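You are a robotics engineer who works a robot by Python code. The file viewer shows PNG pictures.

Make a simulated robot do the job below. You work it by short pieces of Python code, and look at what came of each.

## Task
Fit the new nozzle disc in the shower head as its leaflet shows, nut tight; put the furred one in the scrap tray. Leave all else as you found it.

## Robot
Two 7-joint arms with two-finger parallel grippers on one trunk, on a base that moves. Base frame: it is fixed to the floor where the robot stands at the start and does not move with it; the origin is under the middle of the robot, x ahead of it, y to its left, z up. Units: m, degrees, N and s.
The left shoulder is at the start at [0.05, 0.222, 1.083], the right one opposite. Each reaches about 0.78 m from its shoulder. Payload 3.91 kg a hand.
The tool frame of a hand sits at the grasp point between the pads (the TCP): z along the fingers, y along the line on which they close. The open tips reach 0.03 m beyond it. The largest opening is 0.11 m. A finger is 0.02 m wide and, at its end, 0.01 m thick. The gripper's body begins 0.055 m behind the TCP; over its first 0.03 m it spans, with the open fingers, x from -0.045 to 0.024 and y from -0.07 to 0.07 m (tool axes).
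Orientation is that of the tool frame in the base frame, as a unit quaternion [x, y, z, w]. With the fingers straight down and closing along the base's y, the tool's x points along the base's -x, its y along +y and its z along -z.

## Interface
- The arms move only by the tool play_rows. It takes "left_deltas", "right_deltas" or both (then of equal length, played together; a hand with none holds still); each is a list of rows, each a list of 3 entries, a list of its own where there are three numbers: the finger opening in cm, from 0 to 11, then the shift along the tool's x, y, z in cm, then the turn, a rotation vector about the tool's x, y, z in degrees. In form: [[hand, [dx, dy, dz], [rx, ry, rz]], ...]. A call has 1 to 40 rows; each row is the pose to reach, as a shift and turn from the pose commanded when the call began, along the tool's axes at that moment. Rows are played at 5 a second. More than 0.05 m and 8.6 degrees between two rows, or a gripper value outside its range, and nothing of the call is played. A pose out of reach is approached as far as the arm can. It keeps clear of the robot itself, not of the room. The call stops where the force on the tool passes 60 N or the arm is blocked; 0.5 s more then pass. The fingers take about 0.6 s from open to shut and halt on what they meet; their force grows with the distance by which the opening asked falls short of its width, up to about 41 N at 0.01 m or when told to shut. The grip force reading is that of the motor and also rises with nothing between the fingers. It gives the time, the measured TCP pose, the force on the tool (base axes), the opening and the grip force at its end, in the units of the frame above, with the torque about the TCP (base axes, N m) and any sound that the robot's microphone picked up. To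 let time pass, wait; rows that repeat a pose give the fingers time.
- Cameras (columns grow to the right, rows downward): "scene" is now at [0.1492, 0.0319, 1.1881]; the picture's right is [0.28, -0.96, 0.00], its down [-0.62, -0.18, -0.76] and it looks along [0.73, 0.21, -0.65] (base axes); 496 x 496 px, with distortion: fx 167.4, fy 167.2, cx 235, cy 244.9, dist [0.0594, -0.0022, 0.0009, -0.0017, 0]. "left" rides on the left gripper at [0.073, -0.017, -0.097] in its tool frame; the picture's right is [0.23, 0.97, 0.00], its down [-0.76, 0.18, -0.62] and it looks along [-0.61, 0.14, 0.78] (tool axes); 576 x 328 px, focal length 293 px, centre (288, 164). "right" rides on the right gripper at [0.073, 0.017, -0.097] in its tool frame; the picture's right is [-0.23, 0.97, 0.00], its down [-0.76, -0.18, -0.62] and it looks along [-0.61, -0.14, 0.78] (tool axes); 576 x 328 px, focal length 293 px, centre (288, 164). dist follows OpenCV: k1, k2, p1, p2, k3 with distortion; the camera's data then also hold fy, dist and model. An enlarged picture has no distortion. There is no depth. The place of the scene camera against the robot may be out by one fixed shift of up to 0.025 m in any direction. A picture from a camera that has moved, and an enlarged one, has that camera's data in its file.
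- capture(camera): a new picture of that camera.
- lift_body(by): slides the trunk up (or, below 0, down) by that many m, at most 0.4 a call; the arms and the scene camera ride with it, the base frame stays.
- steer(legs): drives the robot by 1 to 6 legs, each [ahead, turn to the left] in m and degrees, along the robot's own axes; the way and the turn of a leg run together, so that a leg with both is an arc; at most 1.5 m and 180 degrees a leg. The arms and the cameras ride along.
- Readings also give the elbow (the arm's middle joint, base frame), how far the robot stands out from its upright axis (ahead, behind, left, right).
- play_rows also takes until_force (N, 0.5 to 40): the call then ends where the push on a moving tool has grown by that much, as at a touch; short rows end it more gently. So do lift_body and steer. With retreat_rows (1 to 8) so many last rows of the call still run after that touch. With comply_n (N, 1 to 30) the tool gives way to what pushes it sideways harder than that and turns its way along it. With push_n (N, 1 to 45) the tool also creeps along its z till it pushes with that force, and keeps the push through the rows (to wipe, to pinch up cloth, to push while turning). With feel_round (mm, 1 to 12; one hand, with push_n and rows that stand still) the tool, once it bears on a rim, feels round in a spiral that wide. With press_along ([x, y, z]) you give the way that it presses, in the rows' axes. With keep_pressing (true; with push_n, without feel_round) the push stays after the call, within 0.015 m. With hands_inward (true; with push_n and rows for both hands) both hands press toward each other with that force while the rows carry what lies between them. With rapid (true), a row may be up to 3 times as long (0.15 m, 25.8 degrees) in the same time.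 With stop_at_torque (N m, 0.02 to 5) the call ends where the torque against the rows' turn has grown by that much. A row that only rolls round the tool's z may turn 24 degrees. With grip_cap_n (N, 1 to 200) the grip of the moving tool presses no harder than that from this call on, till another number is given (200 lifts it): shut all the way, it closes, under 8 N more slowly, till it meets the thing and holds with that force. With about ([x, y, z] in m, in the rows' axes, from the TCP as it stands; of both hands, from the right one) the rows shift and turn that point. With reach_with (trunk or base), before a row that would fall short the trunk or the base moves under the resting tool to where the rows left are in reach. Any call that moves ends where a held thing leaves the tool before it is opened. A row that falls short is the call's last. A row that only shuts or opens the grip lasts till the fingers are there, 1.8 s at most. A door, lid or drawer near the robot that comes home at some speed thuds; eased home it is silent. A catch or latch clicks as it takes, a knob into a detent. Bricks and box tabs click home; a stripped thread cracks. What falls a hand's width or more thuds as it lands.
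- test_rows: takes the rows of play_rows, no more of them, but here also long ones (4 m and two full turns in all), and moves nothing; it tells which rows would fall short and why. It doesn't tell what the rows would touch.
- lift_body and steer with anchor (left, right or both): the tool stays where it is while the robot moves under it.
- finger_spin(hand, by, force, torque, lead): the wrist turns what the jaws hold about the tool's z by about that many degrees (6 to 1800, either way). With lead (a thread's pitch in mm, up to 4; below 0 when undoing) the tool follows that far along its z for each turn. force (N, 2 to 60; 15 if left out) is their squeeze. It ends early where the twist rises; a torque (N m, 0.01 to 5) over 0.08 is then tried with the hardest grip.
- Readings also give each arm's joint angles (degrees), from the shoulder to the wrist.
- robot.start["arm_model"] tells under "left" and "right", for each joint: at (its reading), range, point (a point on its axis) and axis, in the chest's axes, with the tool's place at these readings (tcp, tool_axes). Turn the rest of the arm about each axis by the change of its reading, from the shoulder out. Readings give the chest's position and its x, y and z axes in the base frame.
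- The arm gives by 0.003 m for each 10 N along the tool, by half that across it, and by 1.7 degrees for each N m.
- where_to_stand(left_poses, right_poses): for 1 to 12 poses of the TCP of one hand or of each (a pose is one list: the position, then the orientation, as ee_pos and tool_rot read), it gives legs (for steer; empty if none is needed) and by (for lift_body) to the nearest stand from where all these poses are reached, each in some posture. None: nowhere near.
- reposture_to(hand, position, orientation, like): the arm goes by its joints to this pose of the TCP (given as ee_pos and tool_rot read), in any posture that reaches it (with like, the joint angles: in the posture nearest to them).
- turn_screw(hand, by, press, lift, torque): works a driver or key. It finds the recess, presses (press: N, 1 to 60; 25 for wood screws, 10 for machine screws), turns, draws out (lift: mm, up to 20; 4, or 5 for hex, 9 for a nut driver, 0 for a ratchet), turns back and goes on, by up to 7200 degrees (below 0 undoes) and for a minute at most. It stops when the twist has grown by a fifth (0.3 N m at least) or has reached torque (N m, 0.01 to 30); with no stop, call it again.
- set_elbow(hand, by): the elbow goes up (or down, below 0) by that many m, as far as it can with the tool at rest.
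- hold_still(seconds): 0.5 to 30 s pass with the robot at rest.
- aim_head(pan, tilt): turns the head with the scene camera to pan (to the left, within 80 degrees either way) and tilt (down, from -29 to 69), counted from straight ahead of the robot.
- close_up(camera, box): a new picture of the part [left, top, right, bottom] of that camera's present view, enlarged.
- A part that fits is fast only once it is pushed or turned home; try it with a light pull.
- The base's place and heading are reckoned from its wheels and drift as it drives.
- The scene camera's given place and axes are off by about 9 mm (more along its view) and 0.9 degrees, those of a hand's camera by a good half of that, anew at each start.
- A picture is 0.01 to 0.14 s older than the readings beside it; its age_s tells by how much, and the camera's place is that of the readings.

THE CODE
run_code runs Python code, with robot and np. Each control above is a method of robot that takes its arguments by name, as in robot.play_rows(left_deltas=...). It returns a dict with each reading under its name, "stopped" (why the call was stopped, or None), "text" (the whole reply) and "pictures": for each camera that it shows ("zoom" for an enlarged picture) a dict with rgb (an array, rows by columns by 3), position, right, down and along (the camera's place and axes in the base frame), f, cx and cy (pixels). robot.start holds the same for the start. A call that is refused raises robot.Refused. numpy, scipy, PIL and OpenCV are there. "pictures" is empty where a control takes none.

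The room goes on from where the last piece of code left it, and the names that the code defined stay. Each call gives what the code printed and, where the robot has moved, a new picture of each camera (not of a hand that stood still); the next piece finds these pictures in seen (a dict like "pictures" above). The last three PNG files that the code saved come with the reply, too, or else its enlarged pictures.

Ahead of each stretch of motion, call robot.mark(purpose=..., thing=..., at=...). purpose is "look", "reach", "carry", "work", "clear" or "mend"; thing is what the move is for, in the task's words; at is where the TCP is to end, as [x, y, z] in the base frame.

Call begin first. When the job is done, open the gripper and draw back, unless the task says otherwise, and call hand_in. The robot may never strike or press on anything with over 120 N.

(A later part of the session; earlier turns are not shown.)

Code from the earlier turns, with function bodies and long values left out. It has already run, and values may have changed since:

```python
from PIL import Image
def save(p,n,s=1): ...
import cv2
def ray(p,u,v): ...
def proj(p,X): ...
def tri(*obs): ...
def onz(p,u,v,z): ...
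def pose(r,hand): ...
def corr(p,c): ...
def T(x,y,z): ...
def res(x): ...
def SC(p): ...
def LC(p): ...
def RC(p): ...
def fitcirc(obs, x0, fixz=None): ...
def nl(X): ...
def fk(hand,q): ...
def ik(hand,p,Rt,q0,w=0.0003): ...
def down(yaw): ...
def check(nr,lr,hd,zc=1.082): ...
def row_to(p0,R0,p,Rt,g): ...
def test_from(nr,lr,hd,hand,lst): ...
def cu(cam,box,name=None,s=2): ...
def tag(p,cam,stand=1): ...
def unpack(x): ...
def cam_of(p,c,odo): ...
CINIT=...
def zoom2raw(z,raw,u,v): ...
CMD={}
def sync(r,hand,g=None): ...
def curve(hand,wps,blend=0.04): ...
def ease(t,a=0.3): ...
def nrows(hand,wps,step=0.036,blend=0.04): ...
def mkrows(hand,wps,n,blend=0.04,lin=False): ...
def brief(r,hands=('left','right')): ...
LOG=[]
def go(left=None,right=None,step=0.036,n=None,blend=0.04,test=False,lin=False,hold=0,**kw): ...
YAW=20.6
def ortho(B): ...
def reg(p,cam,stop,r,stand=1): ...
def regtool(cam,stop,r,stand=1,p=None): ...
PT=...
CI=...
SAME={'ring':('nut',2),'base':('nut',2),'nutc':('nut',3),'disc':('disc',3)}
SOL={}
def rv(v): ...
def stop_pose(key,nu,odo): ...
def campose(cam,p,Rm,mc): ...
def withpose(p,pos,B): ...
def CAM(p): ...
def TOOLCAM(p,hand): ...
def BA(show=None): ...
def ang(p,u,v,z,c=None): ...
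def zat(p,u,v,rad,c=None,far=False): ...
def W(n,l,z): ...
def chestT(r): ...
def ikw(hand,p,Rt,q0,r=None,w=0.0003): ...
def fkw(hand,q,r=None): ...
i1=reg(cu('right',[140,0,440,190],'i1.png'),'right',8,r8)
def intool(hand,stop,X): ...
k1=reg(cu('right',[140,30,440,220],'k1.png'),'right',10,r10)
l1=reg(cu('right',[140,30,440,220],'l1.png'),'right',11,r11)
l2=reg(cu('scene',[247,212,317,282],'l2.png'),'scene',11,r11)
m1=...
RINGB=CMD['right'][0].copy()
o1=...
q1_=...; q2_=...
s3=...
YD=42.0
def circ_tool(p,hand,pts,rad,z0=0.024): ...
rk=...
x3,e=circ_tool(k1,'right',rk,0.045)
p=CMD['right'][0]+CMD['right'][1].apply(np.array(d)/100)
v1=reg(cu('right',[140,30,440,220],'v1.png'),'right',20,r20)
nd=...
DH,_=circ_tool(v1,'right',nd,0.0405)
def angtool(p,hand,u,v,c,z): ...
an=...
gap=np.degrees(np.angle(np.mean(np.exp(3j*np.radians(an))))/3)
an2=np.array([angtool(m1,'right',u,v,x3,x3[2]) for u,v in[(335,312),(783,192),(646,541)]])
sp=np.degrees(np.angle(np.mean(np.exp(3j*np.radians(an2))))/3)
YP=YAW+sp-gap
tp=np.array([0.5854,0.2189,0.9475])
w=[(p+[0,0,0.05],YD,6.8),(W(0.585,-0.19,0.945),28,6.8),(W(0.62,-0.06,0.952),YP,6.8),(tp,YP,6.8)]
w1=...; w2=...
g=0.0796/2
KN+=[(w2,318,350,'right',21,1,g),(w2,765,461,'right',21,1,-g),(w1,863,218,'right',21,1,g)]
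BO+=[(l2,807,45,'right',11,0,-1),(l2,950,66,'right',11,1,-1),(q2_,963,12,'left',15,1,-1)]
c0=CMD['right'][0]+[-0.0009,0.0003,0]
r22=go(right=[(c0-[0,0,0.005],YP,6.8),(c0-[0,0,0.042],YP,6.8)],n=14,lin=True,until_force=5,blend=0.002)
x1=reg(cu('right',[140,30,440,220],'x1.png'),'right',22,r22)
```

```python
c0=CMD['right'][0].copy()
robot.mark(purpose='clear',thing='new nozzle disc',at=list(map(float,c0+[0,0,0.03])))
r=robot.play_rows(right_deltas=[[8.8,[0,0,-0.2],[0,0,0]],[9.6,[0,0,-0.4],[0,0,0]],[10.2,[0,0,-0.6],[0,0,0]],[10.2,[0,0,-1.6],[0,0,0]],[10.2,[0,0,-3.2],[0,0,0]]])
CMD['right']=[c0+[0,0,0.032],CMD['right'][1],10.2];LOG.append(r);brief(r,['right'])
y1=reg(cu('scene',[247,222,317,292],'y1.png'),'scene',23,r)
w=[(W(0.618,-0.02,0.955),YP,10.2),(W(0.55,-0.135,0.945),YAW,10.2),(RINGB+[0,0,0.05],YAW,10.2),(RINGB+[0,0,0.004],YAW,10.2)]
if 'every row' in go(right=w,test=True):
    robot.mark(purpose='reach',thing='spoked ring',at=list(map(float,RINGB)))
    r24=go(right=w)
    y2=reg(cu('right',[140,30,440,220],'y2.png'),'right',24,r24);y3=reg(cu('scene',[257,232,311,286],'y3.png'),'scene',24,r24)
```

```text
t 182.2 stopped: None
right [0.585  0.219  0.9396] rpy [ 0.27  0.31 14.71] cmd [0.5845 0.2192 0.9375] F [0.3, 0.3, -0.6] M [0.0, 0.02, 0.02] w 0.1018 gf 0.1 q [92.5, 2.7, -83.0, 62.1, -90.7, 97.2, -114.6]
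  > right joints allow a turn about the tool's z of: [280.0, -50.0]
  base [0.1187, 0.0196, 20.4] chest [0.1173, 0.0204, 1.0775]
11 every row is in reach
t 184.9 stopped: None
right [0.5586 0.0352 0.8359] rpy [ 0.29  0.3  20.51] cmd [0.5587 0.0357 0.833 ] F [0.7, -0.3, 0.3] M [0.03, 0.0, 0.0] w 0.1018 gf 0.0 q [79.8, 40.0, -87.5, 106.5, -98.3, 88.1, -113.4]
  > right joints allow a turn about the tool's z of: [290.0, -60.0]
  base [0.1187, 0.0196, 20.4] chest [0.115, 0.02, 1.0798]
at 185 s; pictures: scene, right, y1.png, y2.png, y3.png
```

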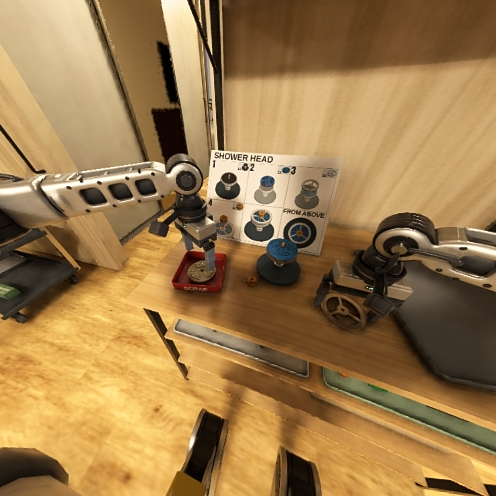

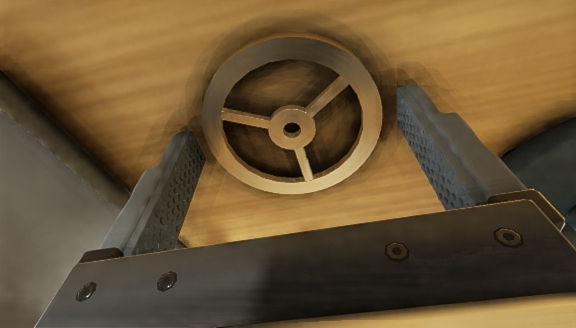

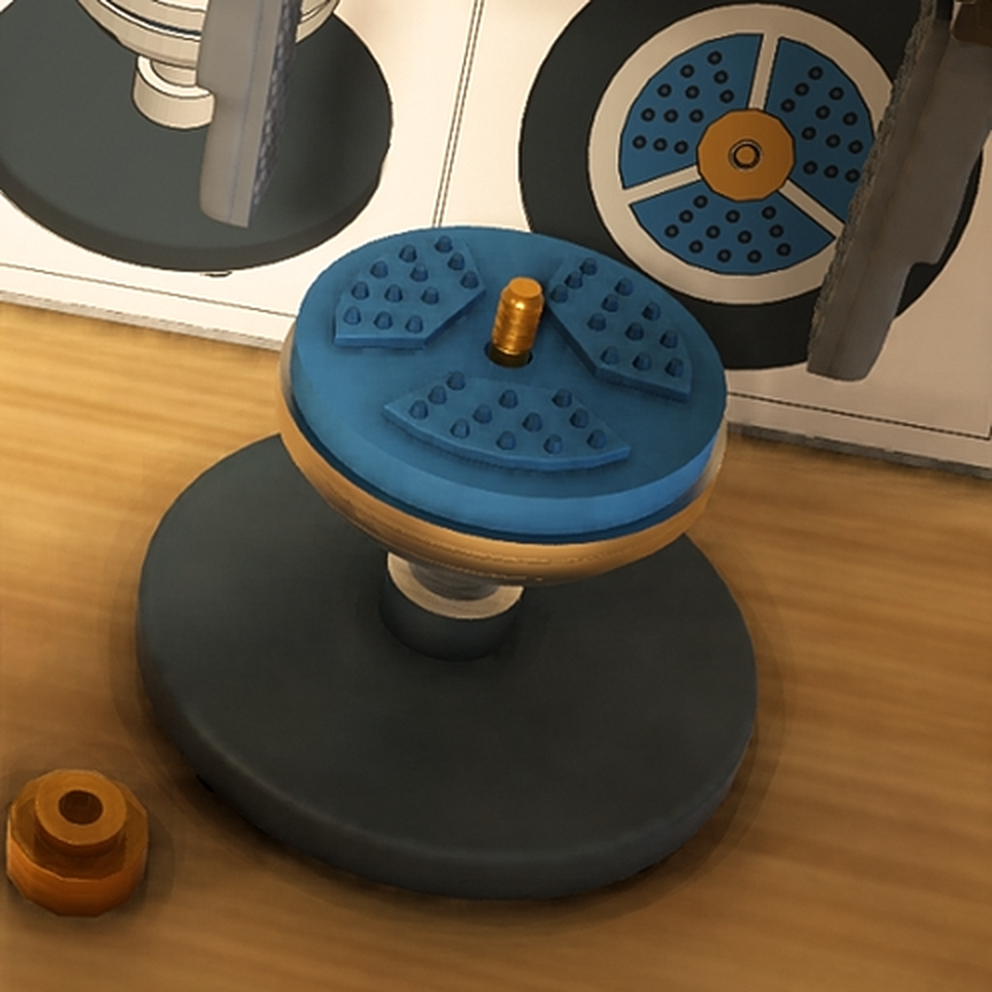

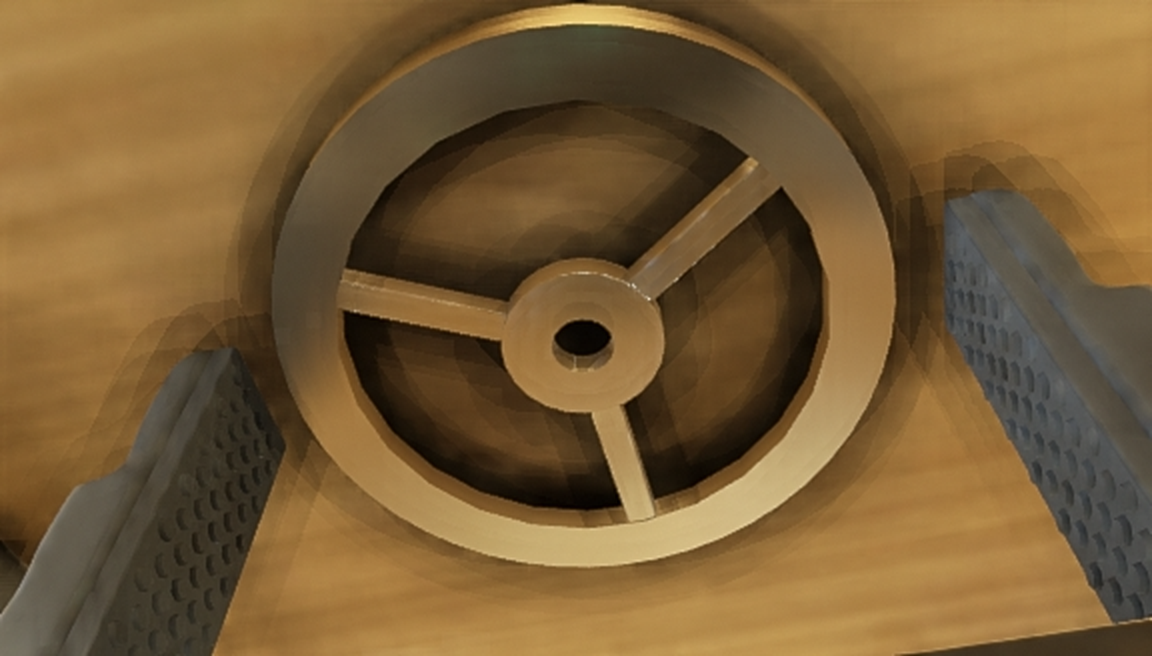

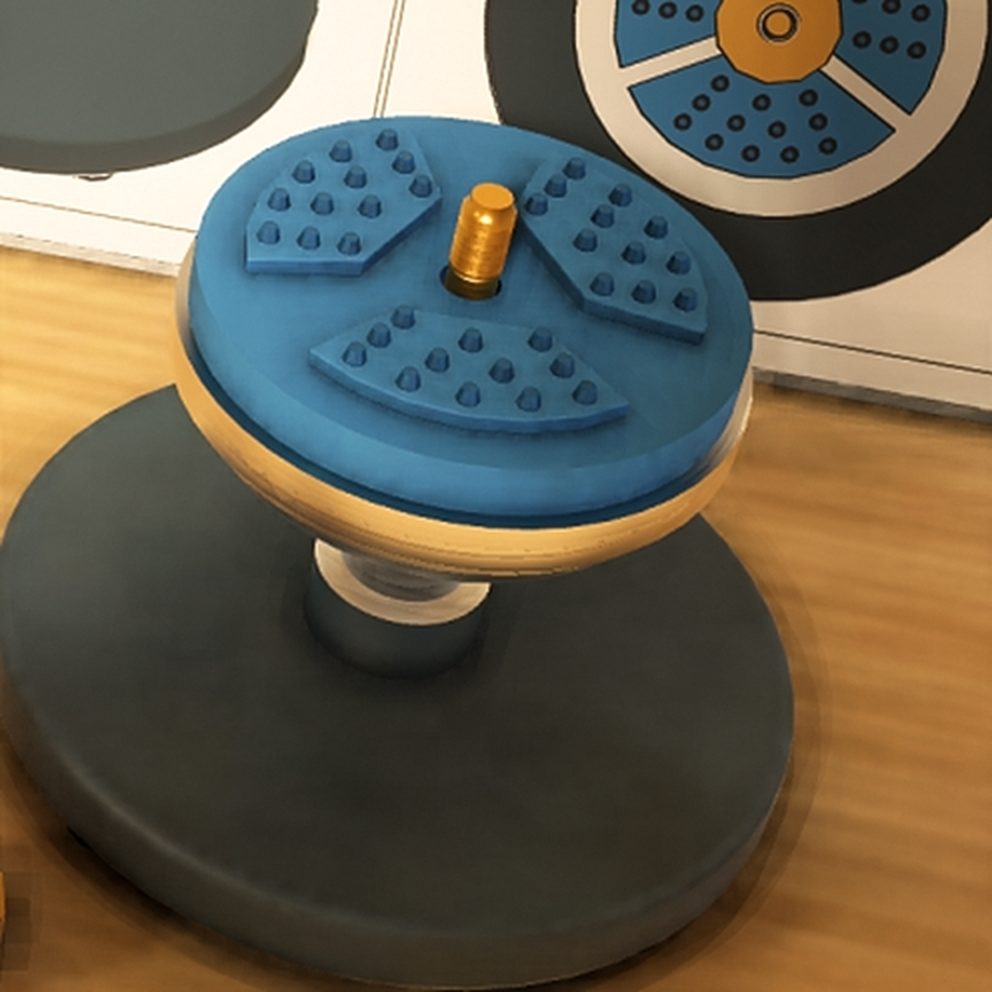

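```python
ry=[(272,303),(315,160),(440,56),(585,24),(745,62),(860,170),(895,290),(857,425),(735,535),(585,567),(425,532),(310,437)]
x,e=circ_tool(y2,'right',ry,0.045);x3,_=circ_tool(k1,'right',rk,0.045);print(x,e,'before',x3)
d=[float((x[0]-x3[0])*100),float((x[1]-x3[1])*100),float(min(0.52,(x[2]-0.0238)*100))];print(d)
p=CMD['right'][0]+CMD['right'][1].apply(np.array(d)/100)
r25=robot.play_rows(right_deltas=[[9.8,d,[0,0,0]],[9.4,d,[0,0,0]]]+[[7.5,d,[0,0,0]]]*4);CMD['right']=[p,CMD['right'][1],7.5];LOG.append(r25);brief(r25,['right'])
aa1=reg(cu('right',[140,30,440,220],'aa1.png'),'right',25,r25)
```

```text
[-0.0006 -0.0009  0.0275] [-0.3 -0.2  0.   0.1  0.2 -0.1 -0.1 -0.1  0.4 -0.3 -0.1  0.5] before [-0.0004 -0.0002  0.0225]
[-0.020275621977640563, -0.0639298905306235, 0.3741992905489343]
t 186.3 stopped: None
right [0.5592 0.0346 0.8314] rpy [ 0.29  0.3  20.51] cmd [0.5591 0.0352 0.8293] F [0.3, -0.3, 0.4] M [-0.02, -0.01, 0.02] w 0.0887 gf 40.9 q [79.4, 40.2, -87.8, 106.5, -98.7, 87.7, -113.5]
  > right joints allow a turn about the tool's z of: [290.0, -60.0]
  base [0.1187, 0.0196, 20.4] chest [0.115, 0.02, 1.0798]
at 186 s; pictures: scene, right, aa1.png
```

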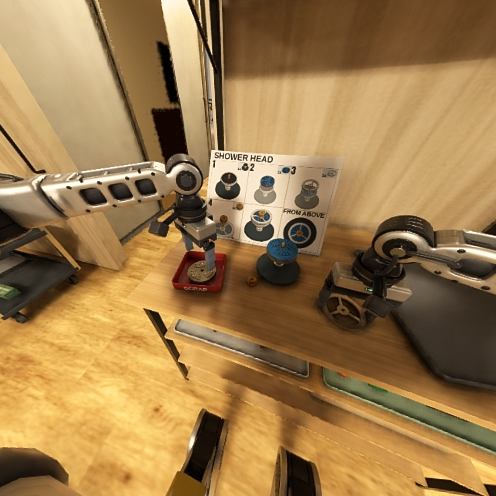

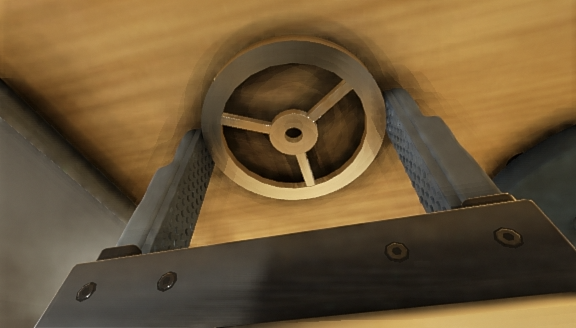

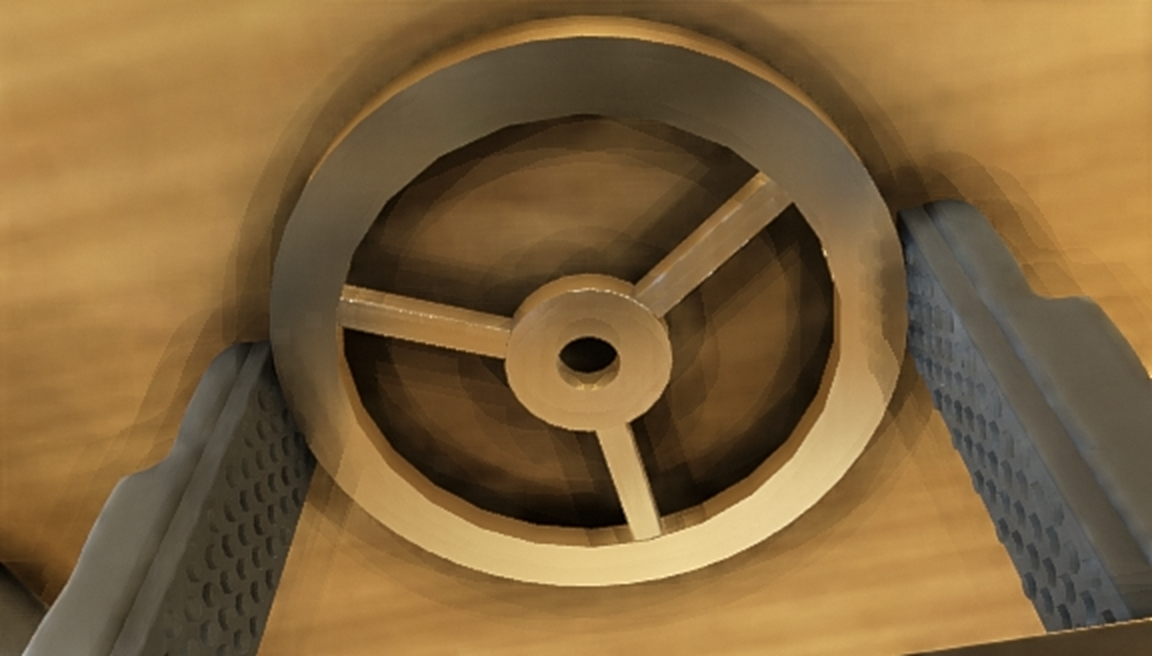

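```python
ra=[(270,320),(315,178),(440,70),(590,36),(755,76),(872,187),(906,312),(866,445),(745,551),(590,586),(427,549),(308,452)]
x,e=circ_tool(aa1,'right',ra,0.045);print(x,e)
tp=np.array([0.5845,0.2190,0.9455])
w=[(p+[0,0,0.06],YAW,7.5),(W(0.555,-0.135,0.948),YAW,7.5),(W(0.61,-0.035,0.95),YAW,7.5),(tp,YAW,7.5)]
if 'every row' in go(right=w,test=True,step=0.028):
    robot.mark(purpose='carry',thing='spoked ring',at=[0.5854,0.2189,0.916])
    r26=go(right=w,step=0.028)
    ab1=reg(cu('right',[140,30,440,220],'ab1.png'),'right',26,r26);ab2=reg(cu('scene',[247,212,317,282],'ab2.png'),'scene',26,r26)
```

```text
[-0.0011 -0.0003  0.0236] [-0.2 -0.4  0.1  0.3  0.1 -0.2 -0.2 -0.   0.3 -0.1 -0.3  0.5]
14 every row is in reach
t 189.4 stopped: None
right [0.5859 0.2184 0.9481] rpy [ 0.17  0.32 20.51] cmd [0.5845 0.219  0.9455] F [0.5, -0.2, -1.2] M [-0.01, 0.03, 0.02] w 0.0887 gf 41.2 q [93.2, 2.7, -82.6, 61.8, -90.4, 98.1, -120.6]
  > right joints allow a turn about the tool's z of: [290.0, -50.0]
  base [0.1187, 0.0196, 20.4] chest [0.115, 0.0201, 1.0798]
at 189 s; pictures: scene, right, ab1.png, ab2.png
```

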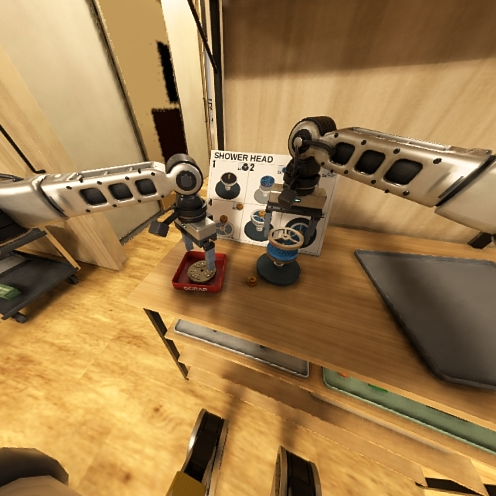

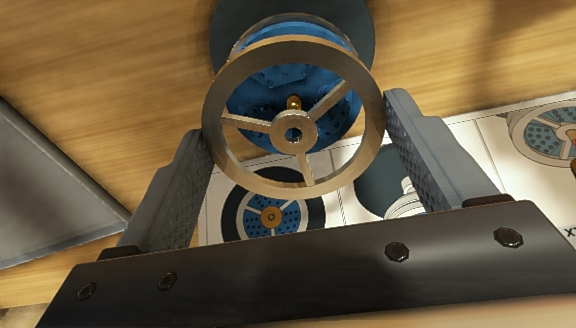

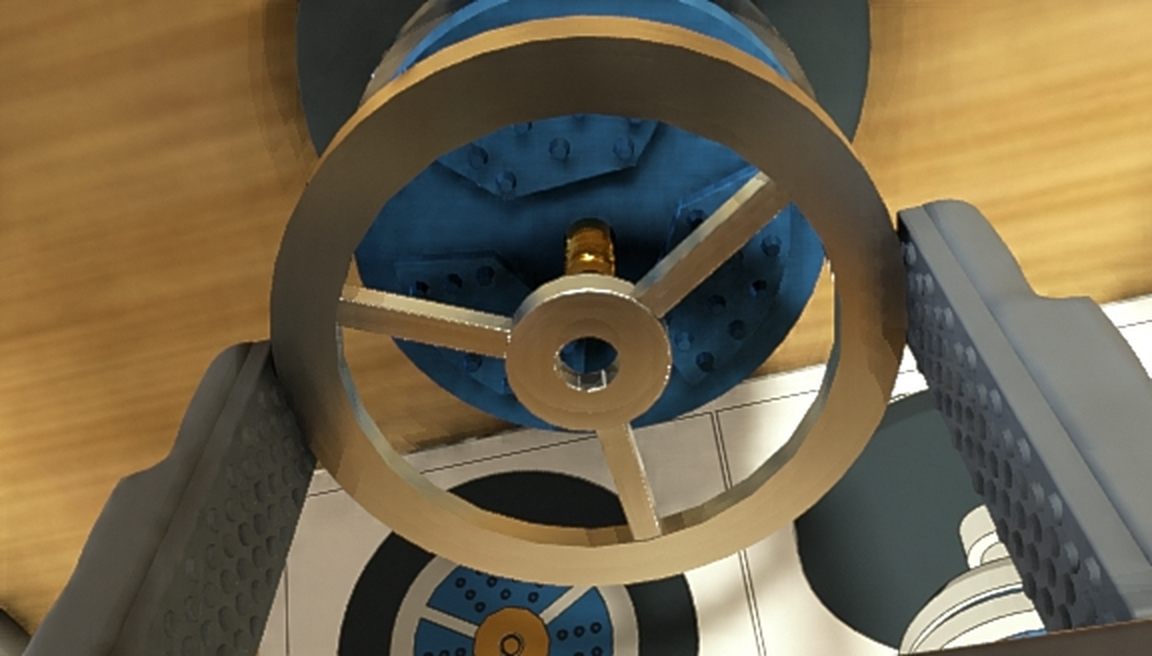

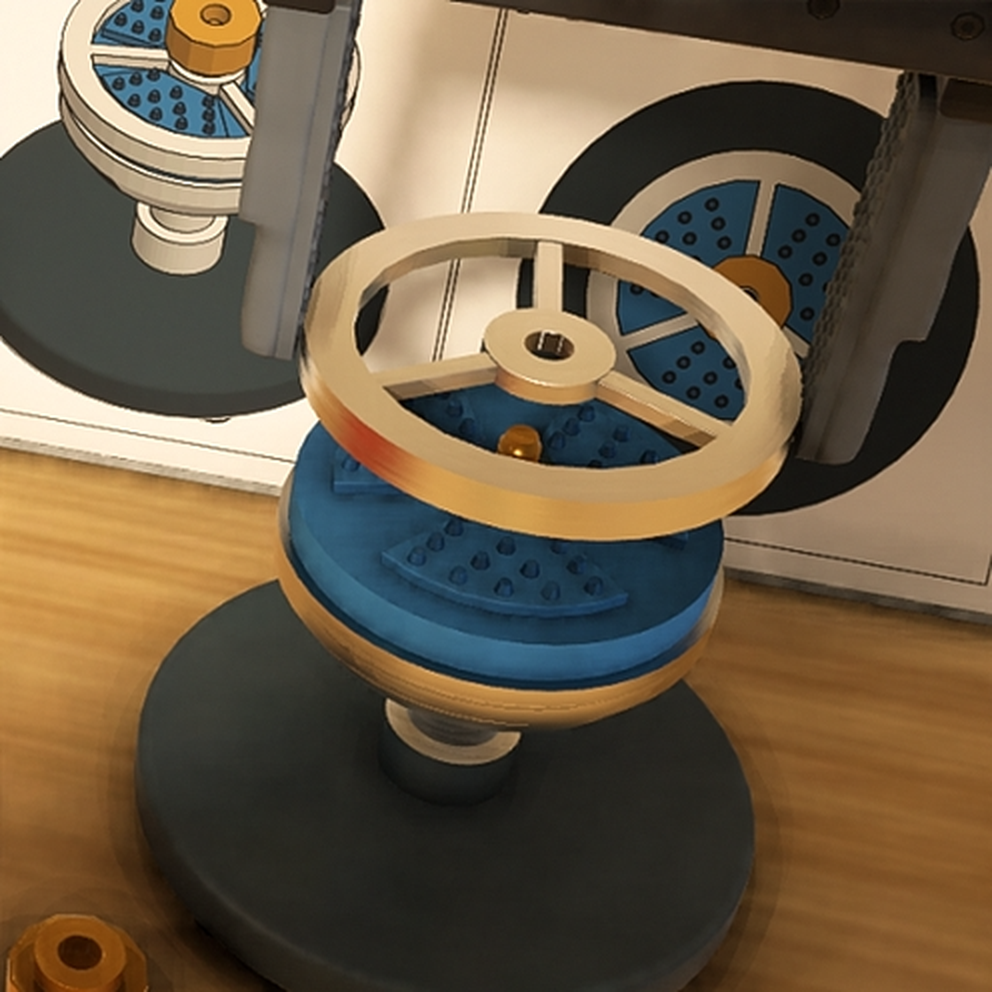

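```python
g=0.0887/2
KN+=[(ab2,294,360,'right',26,1,g),(ab2,796,457,'right',26,1,-g),(ab1,896,213,'right',26,1,g)]
BO+=[(ab2,965,26,'right',26,1,-1)]
PT['stud']+=[(ab2,522,434),(l2,516,459)];PT['lfA']+=[(ab1,511,645)];PT['lfBR']+=[(ab2,988,584)]
PT['rh2']=[(ab1,588,364),(ab2,549,345)]
PT['lfy']=[(ab1,715,412),(l1,713,412),(i1,702,457),(w1,776,513),(o1,523,532)]
BA(show=['stud','rh2','ringhole'])
dd=(SOL['P']['stud']-SOL['P']['rh2']);print('stud-hole',dd)
```

```text
cost 277.7 954 431 {'left': array([-0.0031, -0.0041, -0.0065,  0.0036, -0.0042, -0.0084]), 'right': array([-0.0026, -0.0013, -0.0046, -0.0028,  0.0026, -0.007 ]), 'scene': array([-0.0152,  0.0049, -0.013 ,  0.0097, -0.0081, -0.017 ])} odo [-0.0025 -0.0006 -0.0028] fin [0.0096 0.0004 0.0008] bolt [ 0.0231  0.0251  0.0459 -0.0635]
stud [0.5854 0.2188 0.9052] nl [ 0.6249 -0.0034  0.9052] sd [0.0004 0.0003 0.0011]
ringhole [0.5848 0.2183 0.9273] nl [ 0.6242 -0.0036  0.9273] sd [0.0011 0.0005 0.0016]
rh2 [0.587  0.2185 0.9256] nl [ 0.6263 -0.0042  0.9256] sd [0.001  0.0004 0.0015]
circ ring [0.586  0.2188 0.8926 0.0449]
circ nutc [0.5861 0.2189 0.9094 0.0137]
circ base [0.5862 0.219  0.8128 0.0648]
circ disc [ 0.6435 -0.154   0.8133  0.0405]
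circ ring2 [0.5854 0.2188 0.8932 0.0449]
circ old [0.5858 0.2192 0.8876 0.0411]
circ gask [0.5854 0.2185 0.8798 0.0387]
big ('kn', 342) [-0.1  2.6]
big ('kn', 281) [-0.2  2.8]
big ('lfBR', 892) [-3.4  1.1]
big ('lfy', 776) [-12.  -55.3]
big cring [ 0.   3.1  0.6  0.3  0.   0.4  0.5  0.  -1. ]
big cdisc [-0.5  2.7  0.6 -0.8 -1.1  1.4  0.9 -1.3]
big cdisc [ 0.7 -0.5  1.1 -2.6 -1.   0.7  0.3 -0.6 -2.7]
big ('nu', ('scene', 0)) [-3.5 -1.  -0.  -0.2  0.2 -0.2]
stud-hole [-0.0016  0.0003 -0.0204]
at 189 s; pictures: none, as the robot has not moved
```

```python
PT['lfy']=[o for o in PT['lfy'] if o[0] is not w1]
c0=CMD['right'][0]+[-0.0014,0.0003,0]
r27=go(right=[(c0-[0,0,0.005],YAW,7.5),(c0-[0,0,0.0365],YAW,7.5)],n=13,lin=True,until_force=5,blend=0.002)
ac1=reg(cu('right',[140,30,440,220],'ac1.png'),'right',27,r27);ac2=reg(cu('scene',[247,222,317,292],'ac2.png'),'scene',27,r27)
```

```text
t 192.5 stopped: stopped in row 13 (right hand): the force on the tool changed by as much as was asked; the commanded pose now lies on the row's line, as far along as the tool got
right [0.5855 0.2188 0.9195] rpy [ 0.27  0.18 20.51] cmd [0.5855 0.2188 0.9195] F [1.0, -1.5, 0.7] M [-0.01, 0.03, 0.02] w 0.0887 gf 41.3 q [90.4, 3.1, -84.2, 63.2, -91.9, 95.3, -119.9]
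  > right joints allow a turn about the tool's z of: [290.0, -50.0]
  > stopped in row 13 (right hand): the force on the tool changed by as much as was asked; the commanded pose now lies on the row's line, as far along as the tool got
  base [0.1187, 0.0196, 20.4] chest [0.1149, 0.02, 1.0797]
at 193 s; pictures: scene, right, ac1.png, ac2.png
```

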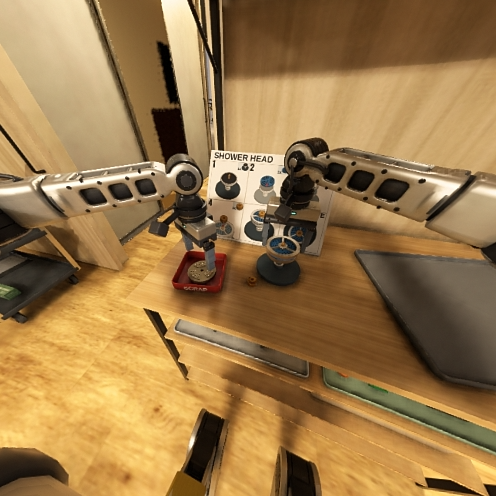

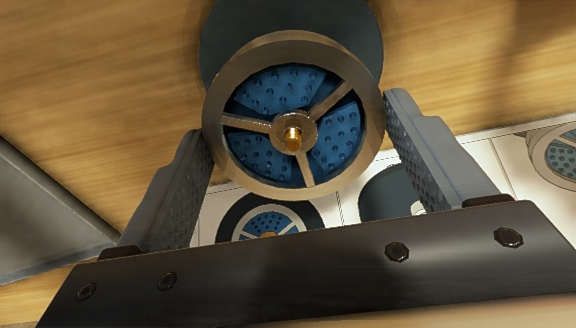

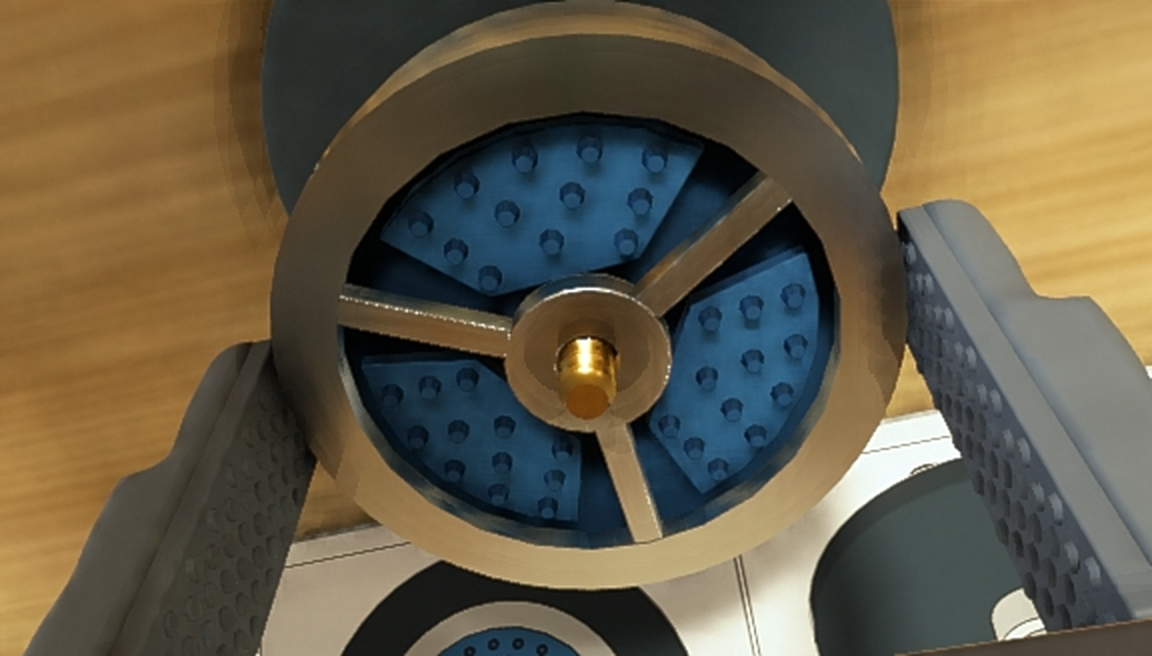

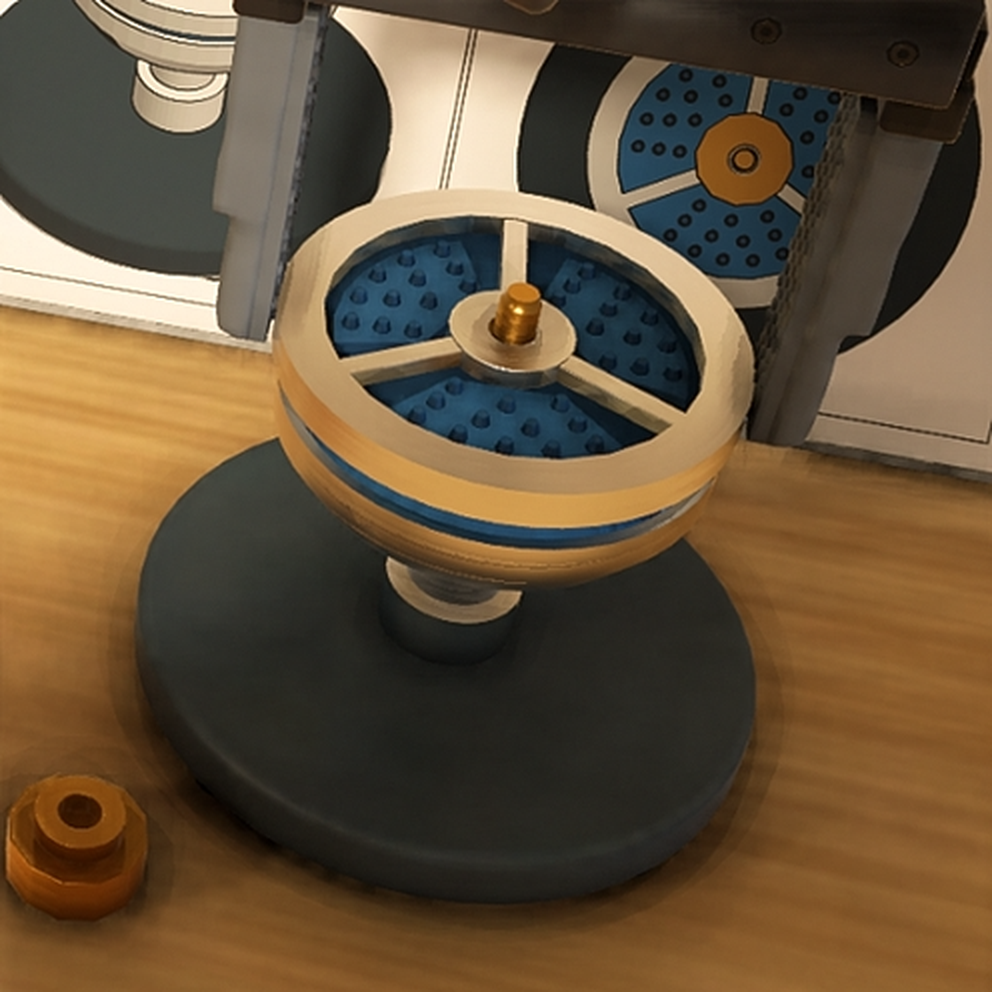

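```python
q=TOOLCAM(w1,'right');DH=np.array([-0.0011,0.0,0.0233])
for (u1_,v1_),(u2_,v2_) in [((484,331),(634,282)),((693,321),(661,447)),((478,396),(595,469))]:
    A_=onz(q,u1_/2,v1_/2,DH[2]-0.003)[:2]-onz(q,588.5/2,366/2,DH[2])[:2];B_=onz(q,u2_/2,v2_/2,DH[2]-0.003)[:2]-onz(q,588.5/2,366/2,DH[2])[:2]
    print('chord dist',abs(A_[0]*B_[1]-A_[1]*B_[0])/np.linalg.norm(A_-B_),np.linalg.norm(A_),np.linalg.norm(B_))
q=TOOLCAM(aa1,'right')
for n,(a_,b_) in {'hub':((506,360),(671,355)),'hole':((557,364),(620,362)),'inner':((337,330),(842,320))}.items():
    print(n,np.linalg.norm(onz(q,a_[0]/2,a_[1]/2,0.0236)-onz(q,b_[0]/2,b_[1]/2,0.0236))/2)
ad1=cu('right',[262,108,326,158],'ad1.png');ad2=cu('scene',[262,232,304,274],'ad2.png')
im=Image.fromarray(k1['rgb']).resize((1152,656),Image.LANCZOS).crop((440,230,740,470)).resize((900,720),Image.LANCZOS)
im2=Image.fromarray(ac1['rgb']).resize((1152,656),Image.LANCZOS).crop((440,230,740,470)).resize((900,720),Image.LANCZOS)
o=Image.new('RGB',(1800,720));o.paste(im,(0,0));o.paste(im2,(900,0));o.save('cmp.png')
```

```text
chord dist 0.012161590420770325 0.016265905111233842 0.016191083754509648
chord dist 0.012524900460572072 0.016751294282323175 0.016450249557809347
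chord dist 0.012278455707870613 0.016106008467791665 0.016603107325445034
hub 0.011777014201059317
hole 0.00451501397598575
inner 0.03520052746589573
at 193 s; pictures: ad1.png, ad2.png, cmp.png
```

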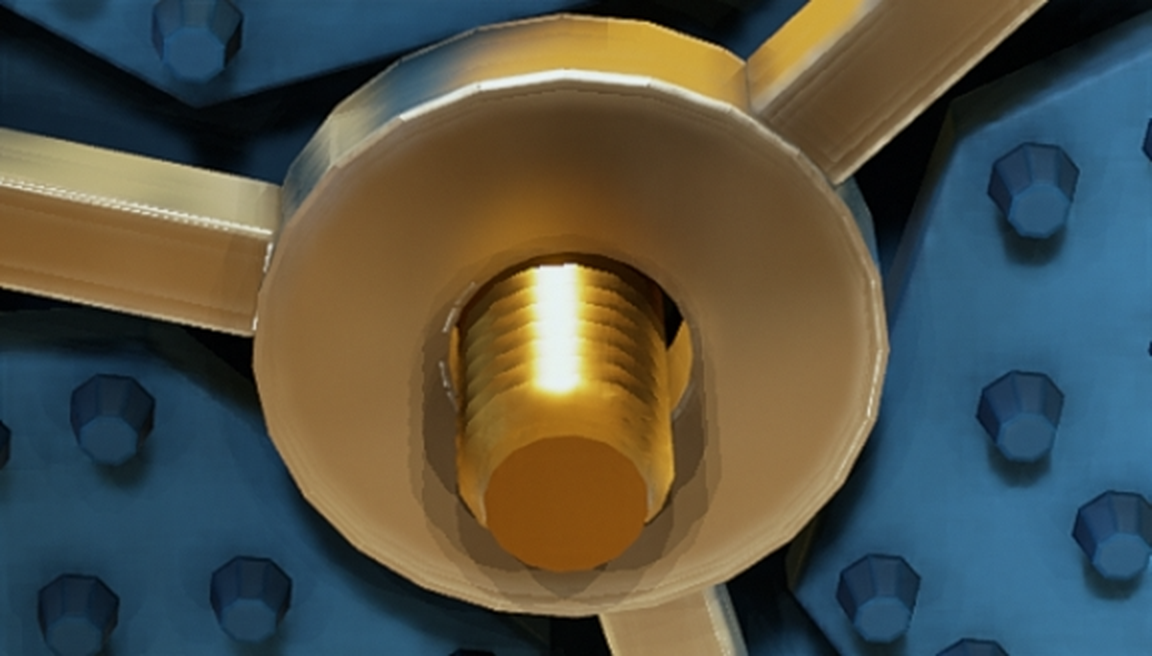

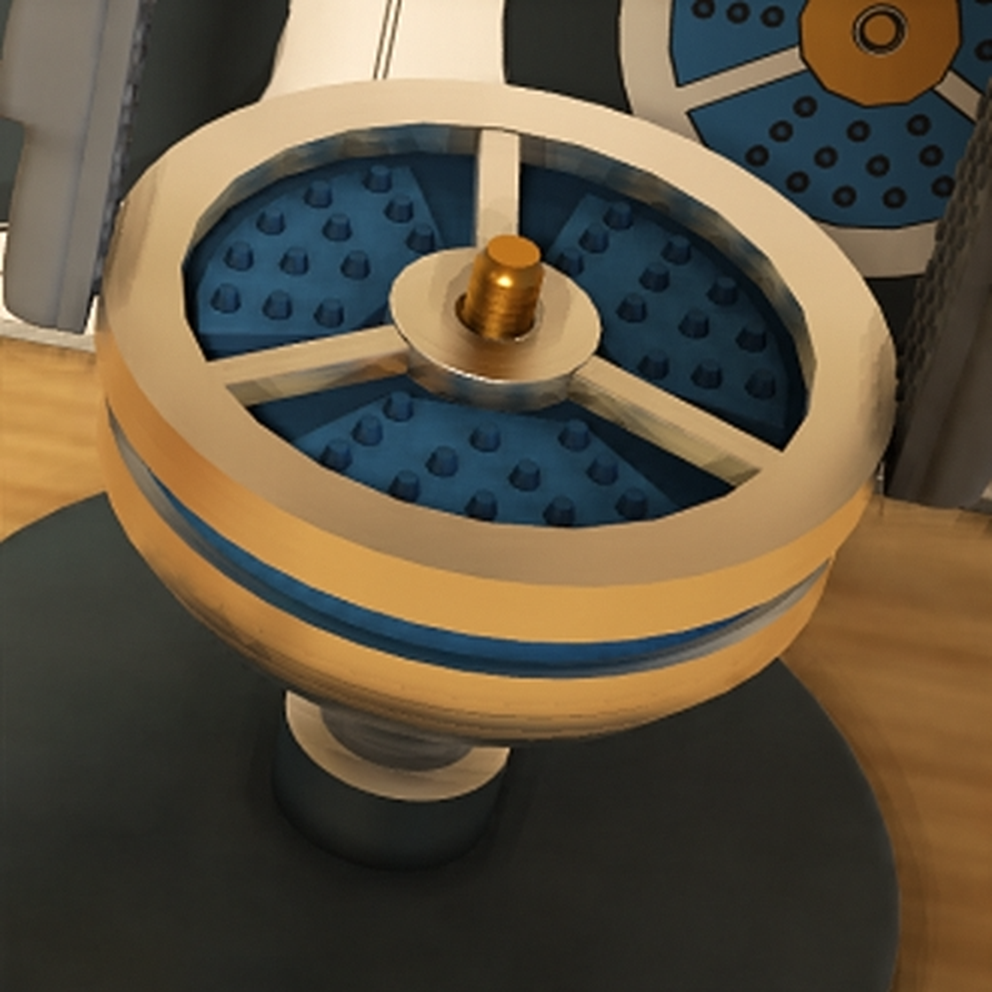

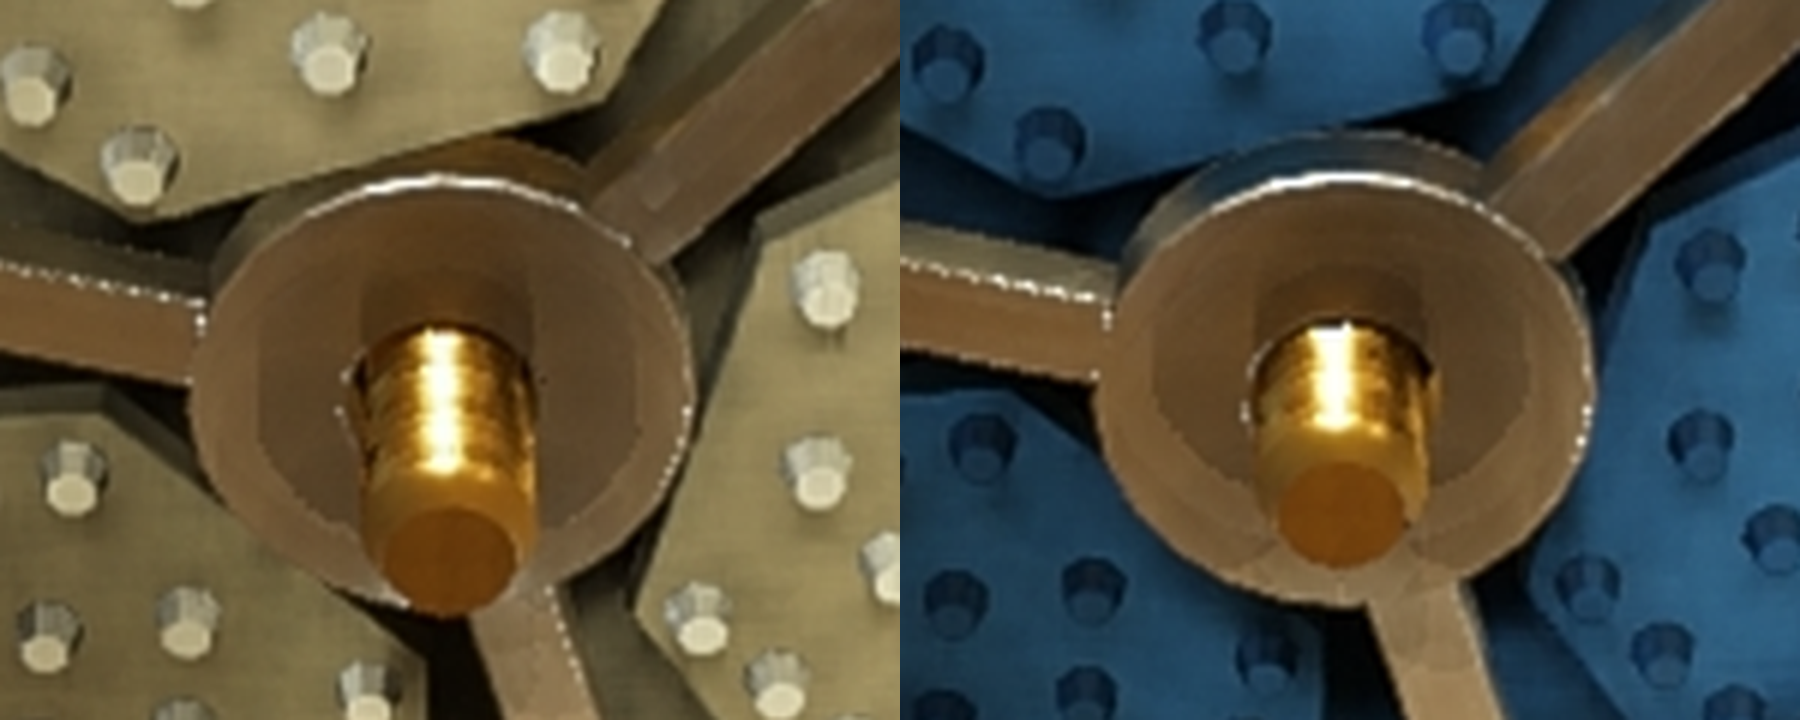

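```python
robot.mark(purpose='work',thing='spoked ring',at=[0.5854,0.2184,0.916])
rows=[[7.5,[0.03,-0.08,-0.05],[0,0,0]]]+[[7.5,[0.03,-0.08,z],[0,0,0]] for z in(0.05,0.15,0.25,0.35,0.45,0.55)]
r28=robot.play_rows(right_deltas=rows,until_force=7);sync(r28,'right');LOG.append(r28);brief(r28,['right'])
ae1=cu('right',[262,108,326,158],'ae1.png');ae2=reg(cu('scene',[262,232,304,274],'ae2.png'),'scene',28,r28)
```

```text
t 194.3 stopped: stopped in row 6 (right hand): the force on the tool changed by as much as was asked; the commanded pose now lies on the row's line, as far along as the tool got
right [0.585  0.2183 0.9194] rpy [ 0.29  0.3  20.51] cmd [0.585  0.2183 0.9194] F [0.6, 1.3, 0.1] M [0.0, 0.02, 0.02] w 0.0887 gf 41.4 q [90.4, 3.3, -84.2, 63.5, -91.9, 95.3, -119.7]
  > right joints allow a turn about the tool's z of: [290.0, -50.0]
  > stopped in row 6 (right hand): the force on the tool changed by as much as was asked; the commanded pose now lies on the row's line, as far along as the tool got
  base [0.1187, 0.0196, 20.4] chest [0.115, 0.02, 1.0797]
at 194 s; pictures: scene, ae1.png, ae2.png
```

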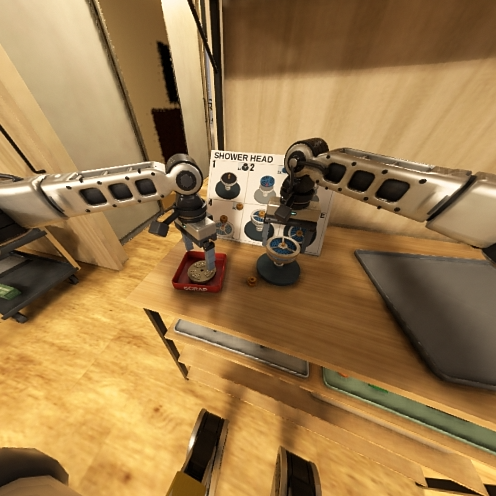

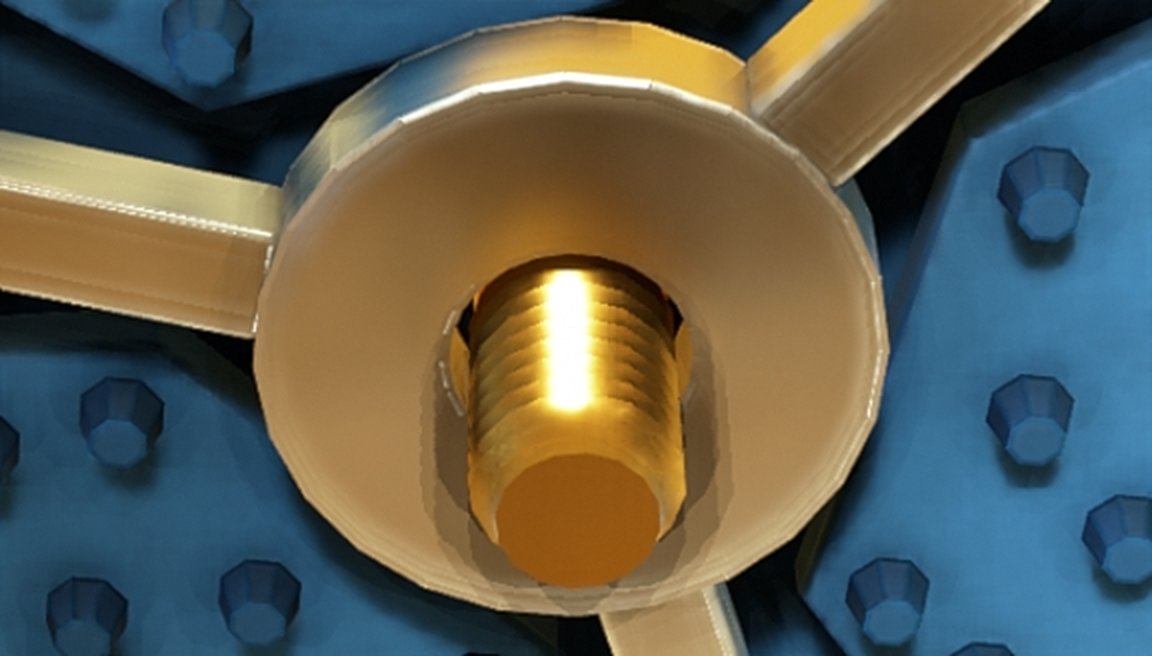

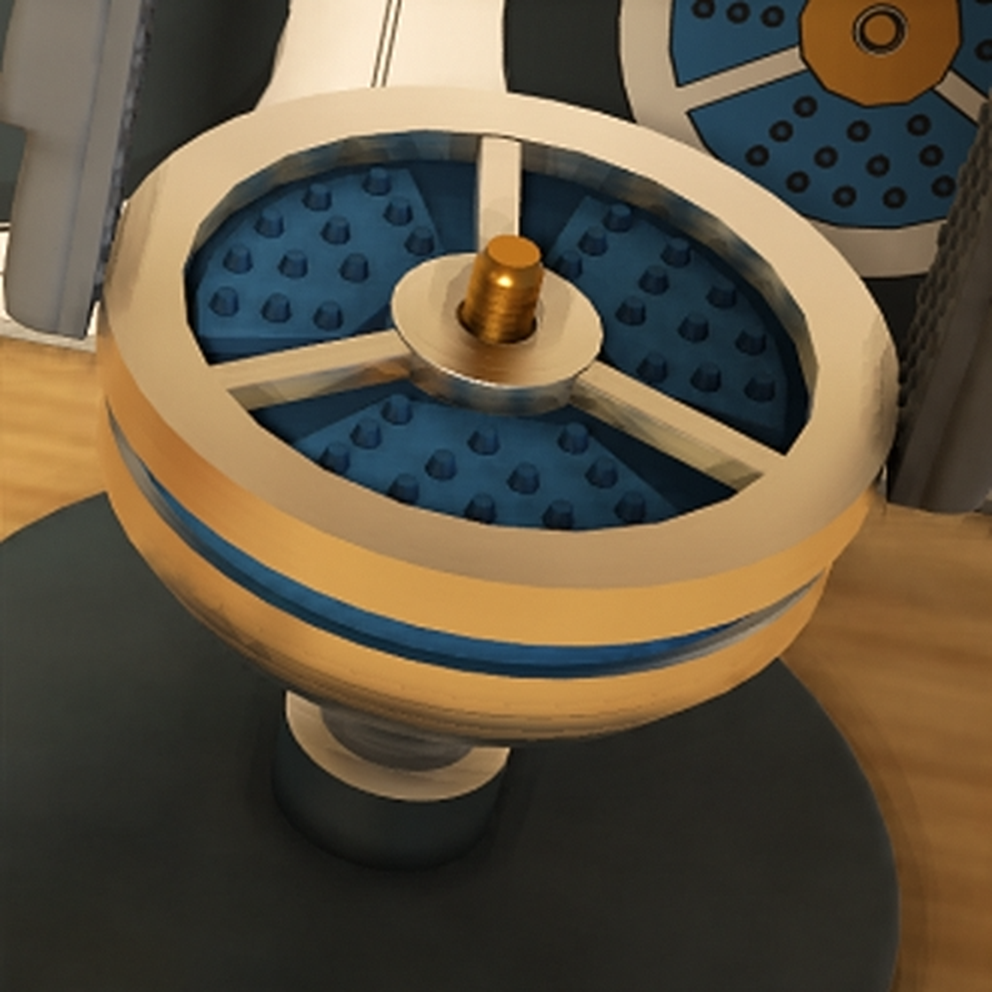

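```python
af1=reg(cu('right',[215,60,375,200],'af1.png'),'right',28,r28)
def flat(p,hand,z,c,half=0.05,res=0.0001):
    q=TOOLCAM(p,hand);n=int(2*half/res);gx,gy=np.meshgrid(np.arange(n),np.arange(n))
    X=np.c_[(c[0]+half-(gy.ravel()+.5)*res),(c[1]-half+(gx.ravel()+.5)*res),np.full(n*n,z)]
    uv=proj(q,X).astype(np.float32)
    return cv2.remap(np.ascontiguousarray(p['rgb']),uv[:,0].reshape(n,n)-0.5,uv[:,1].reshape(n,n)-0.5,cv2.INTER_CUBIC)
def gam(a,g=0.6): return (255*(a/255.)**g).astype(np.uint8)
save(gam(af1['rgb']),'af1.png',2);save(gam(x1['rgb']),'x1g.png',2)
```

```text
at 194 s; pictures: af1.png, x1g.png
```

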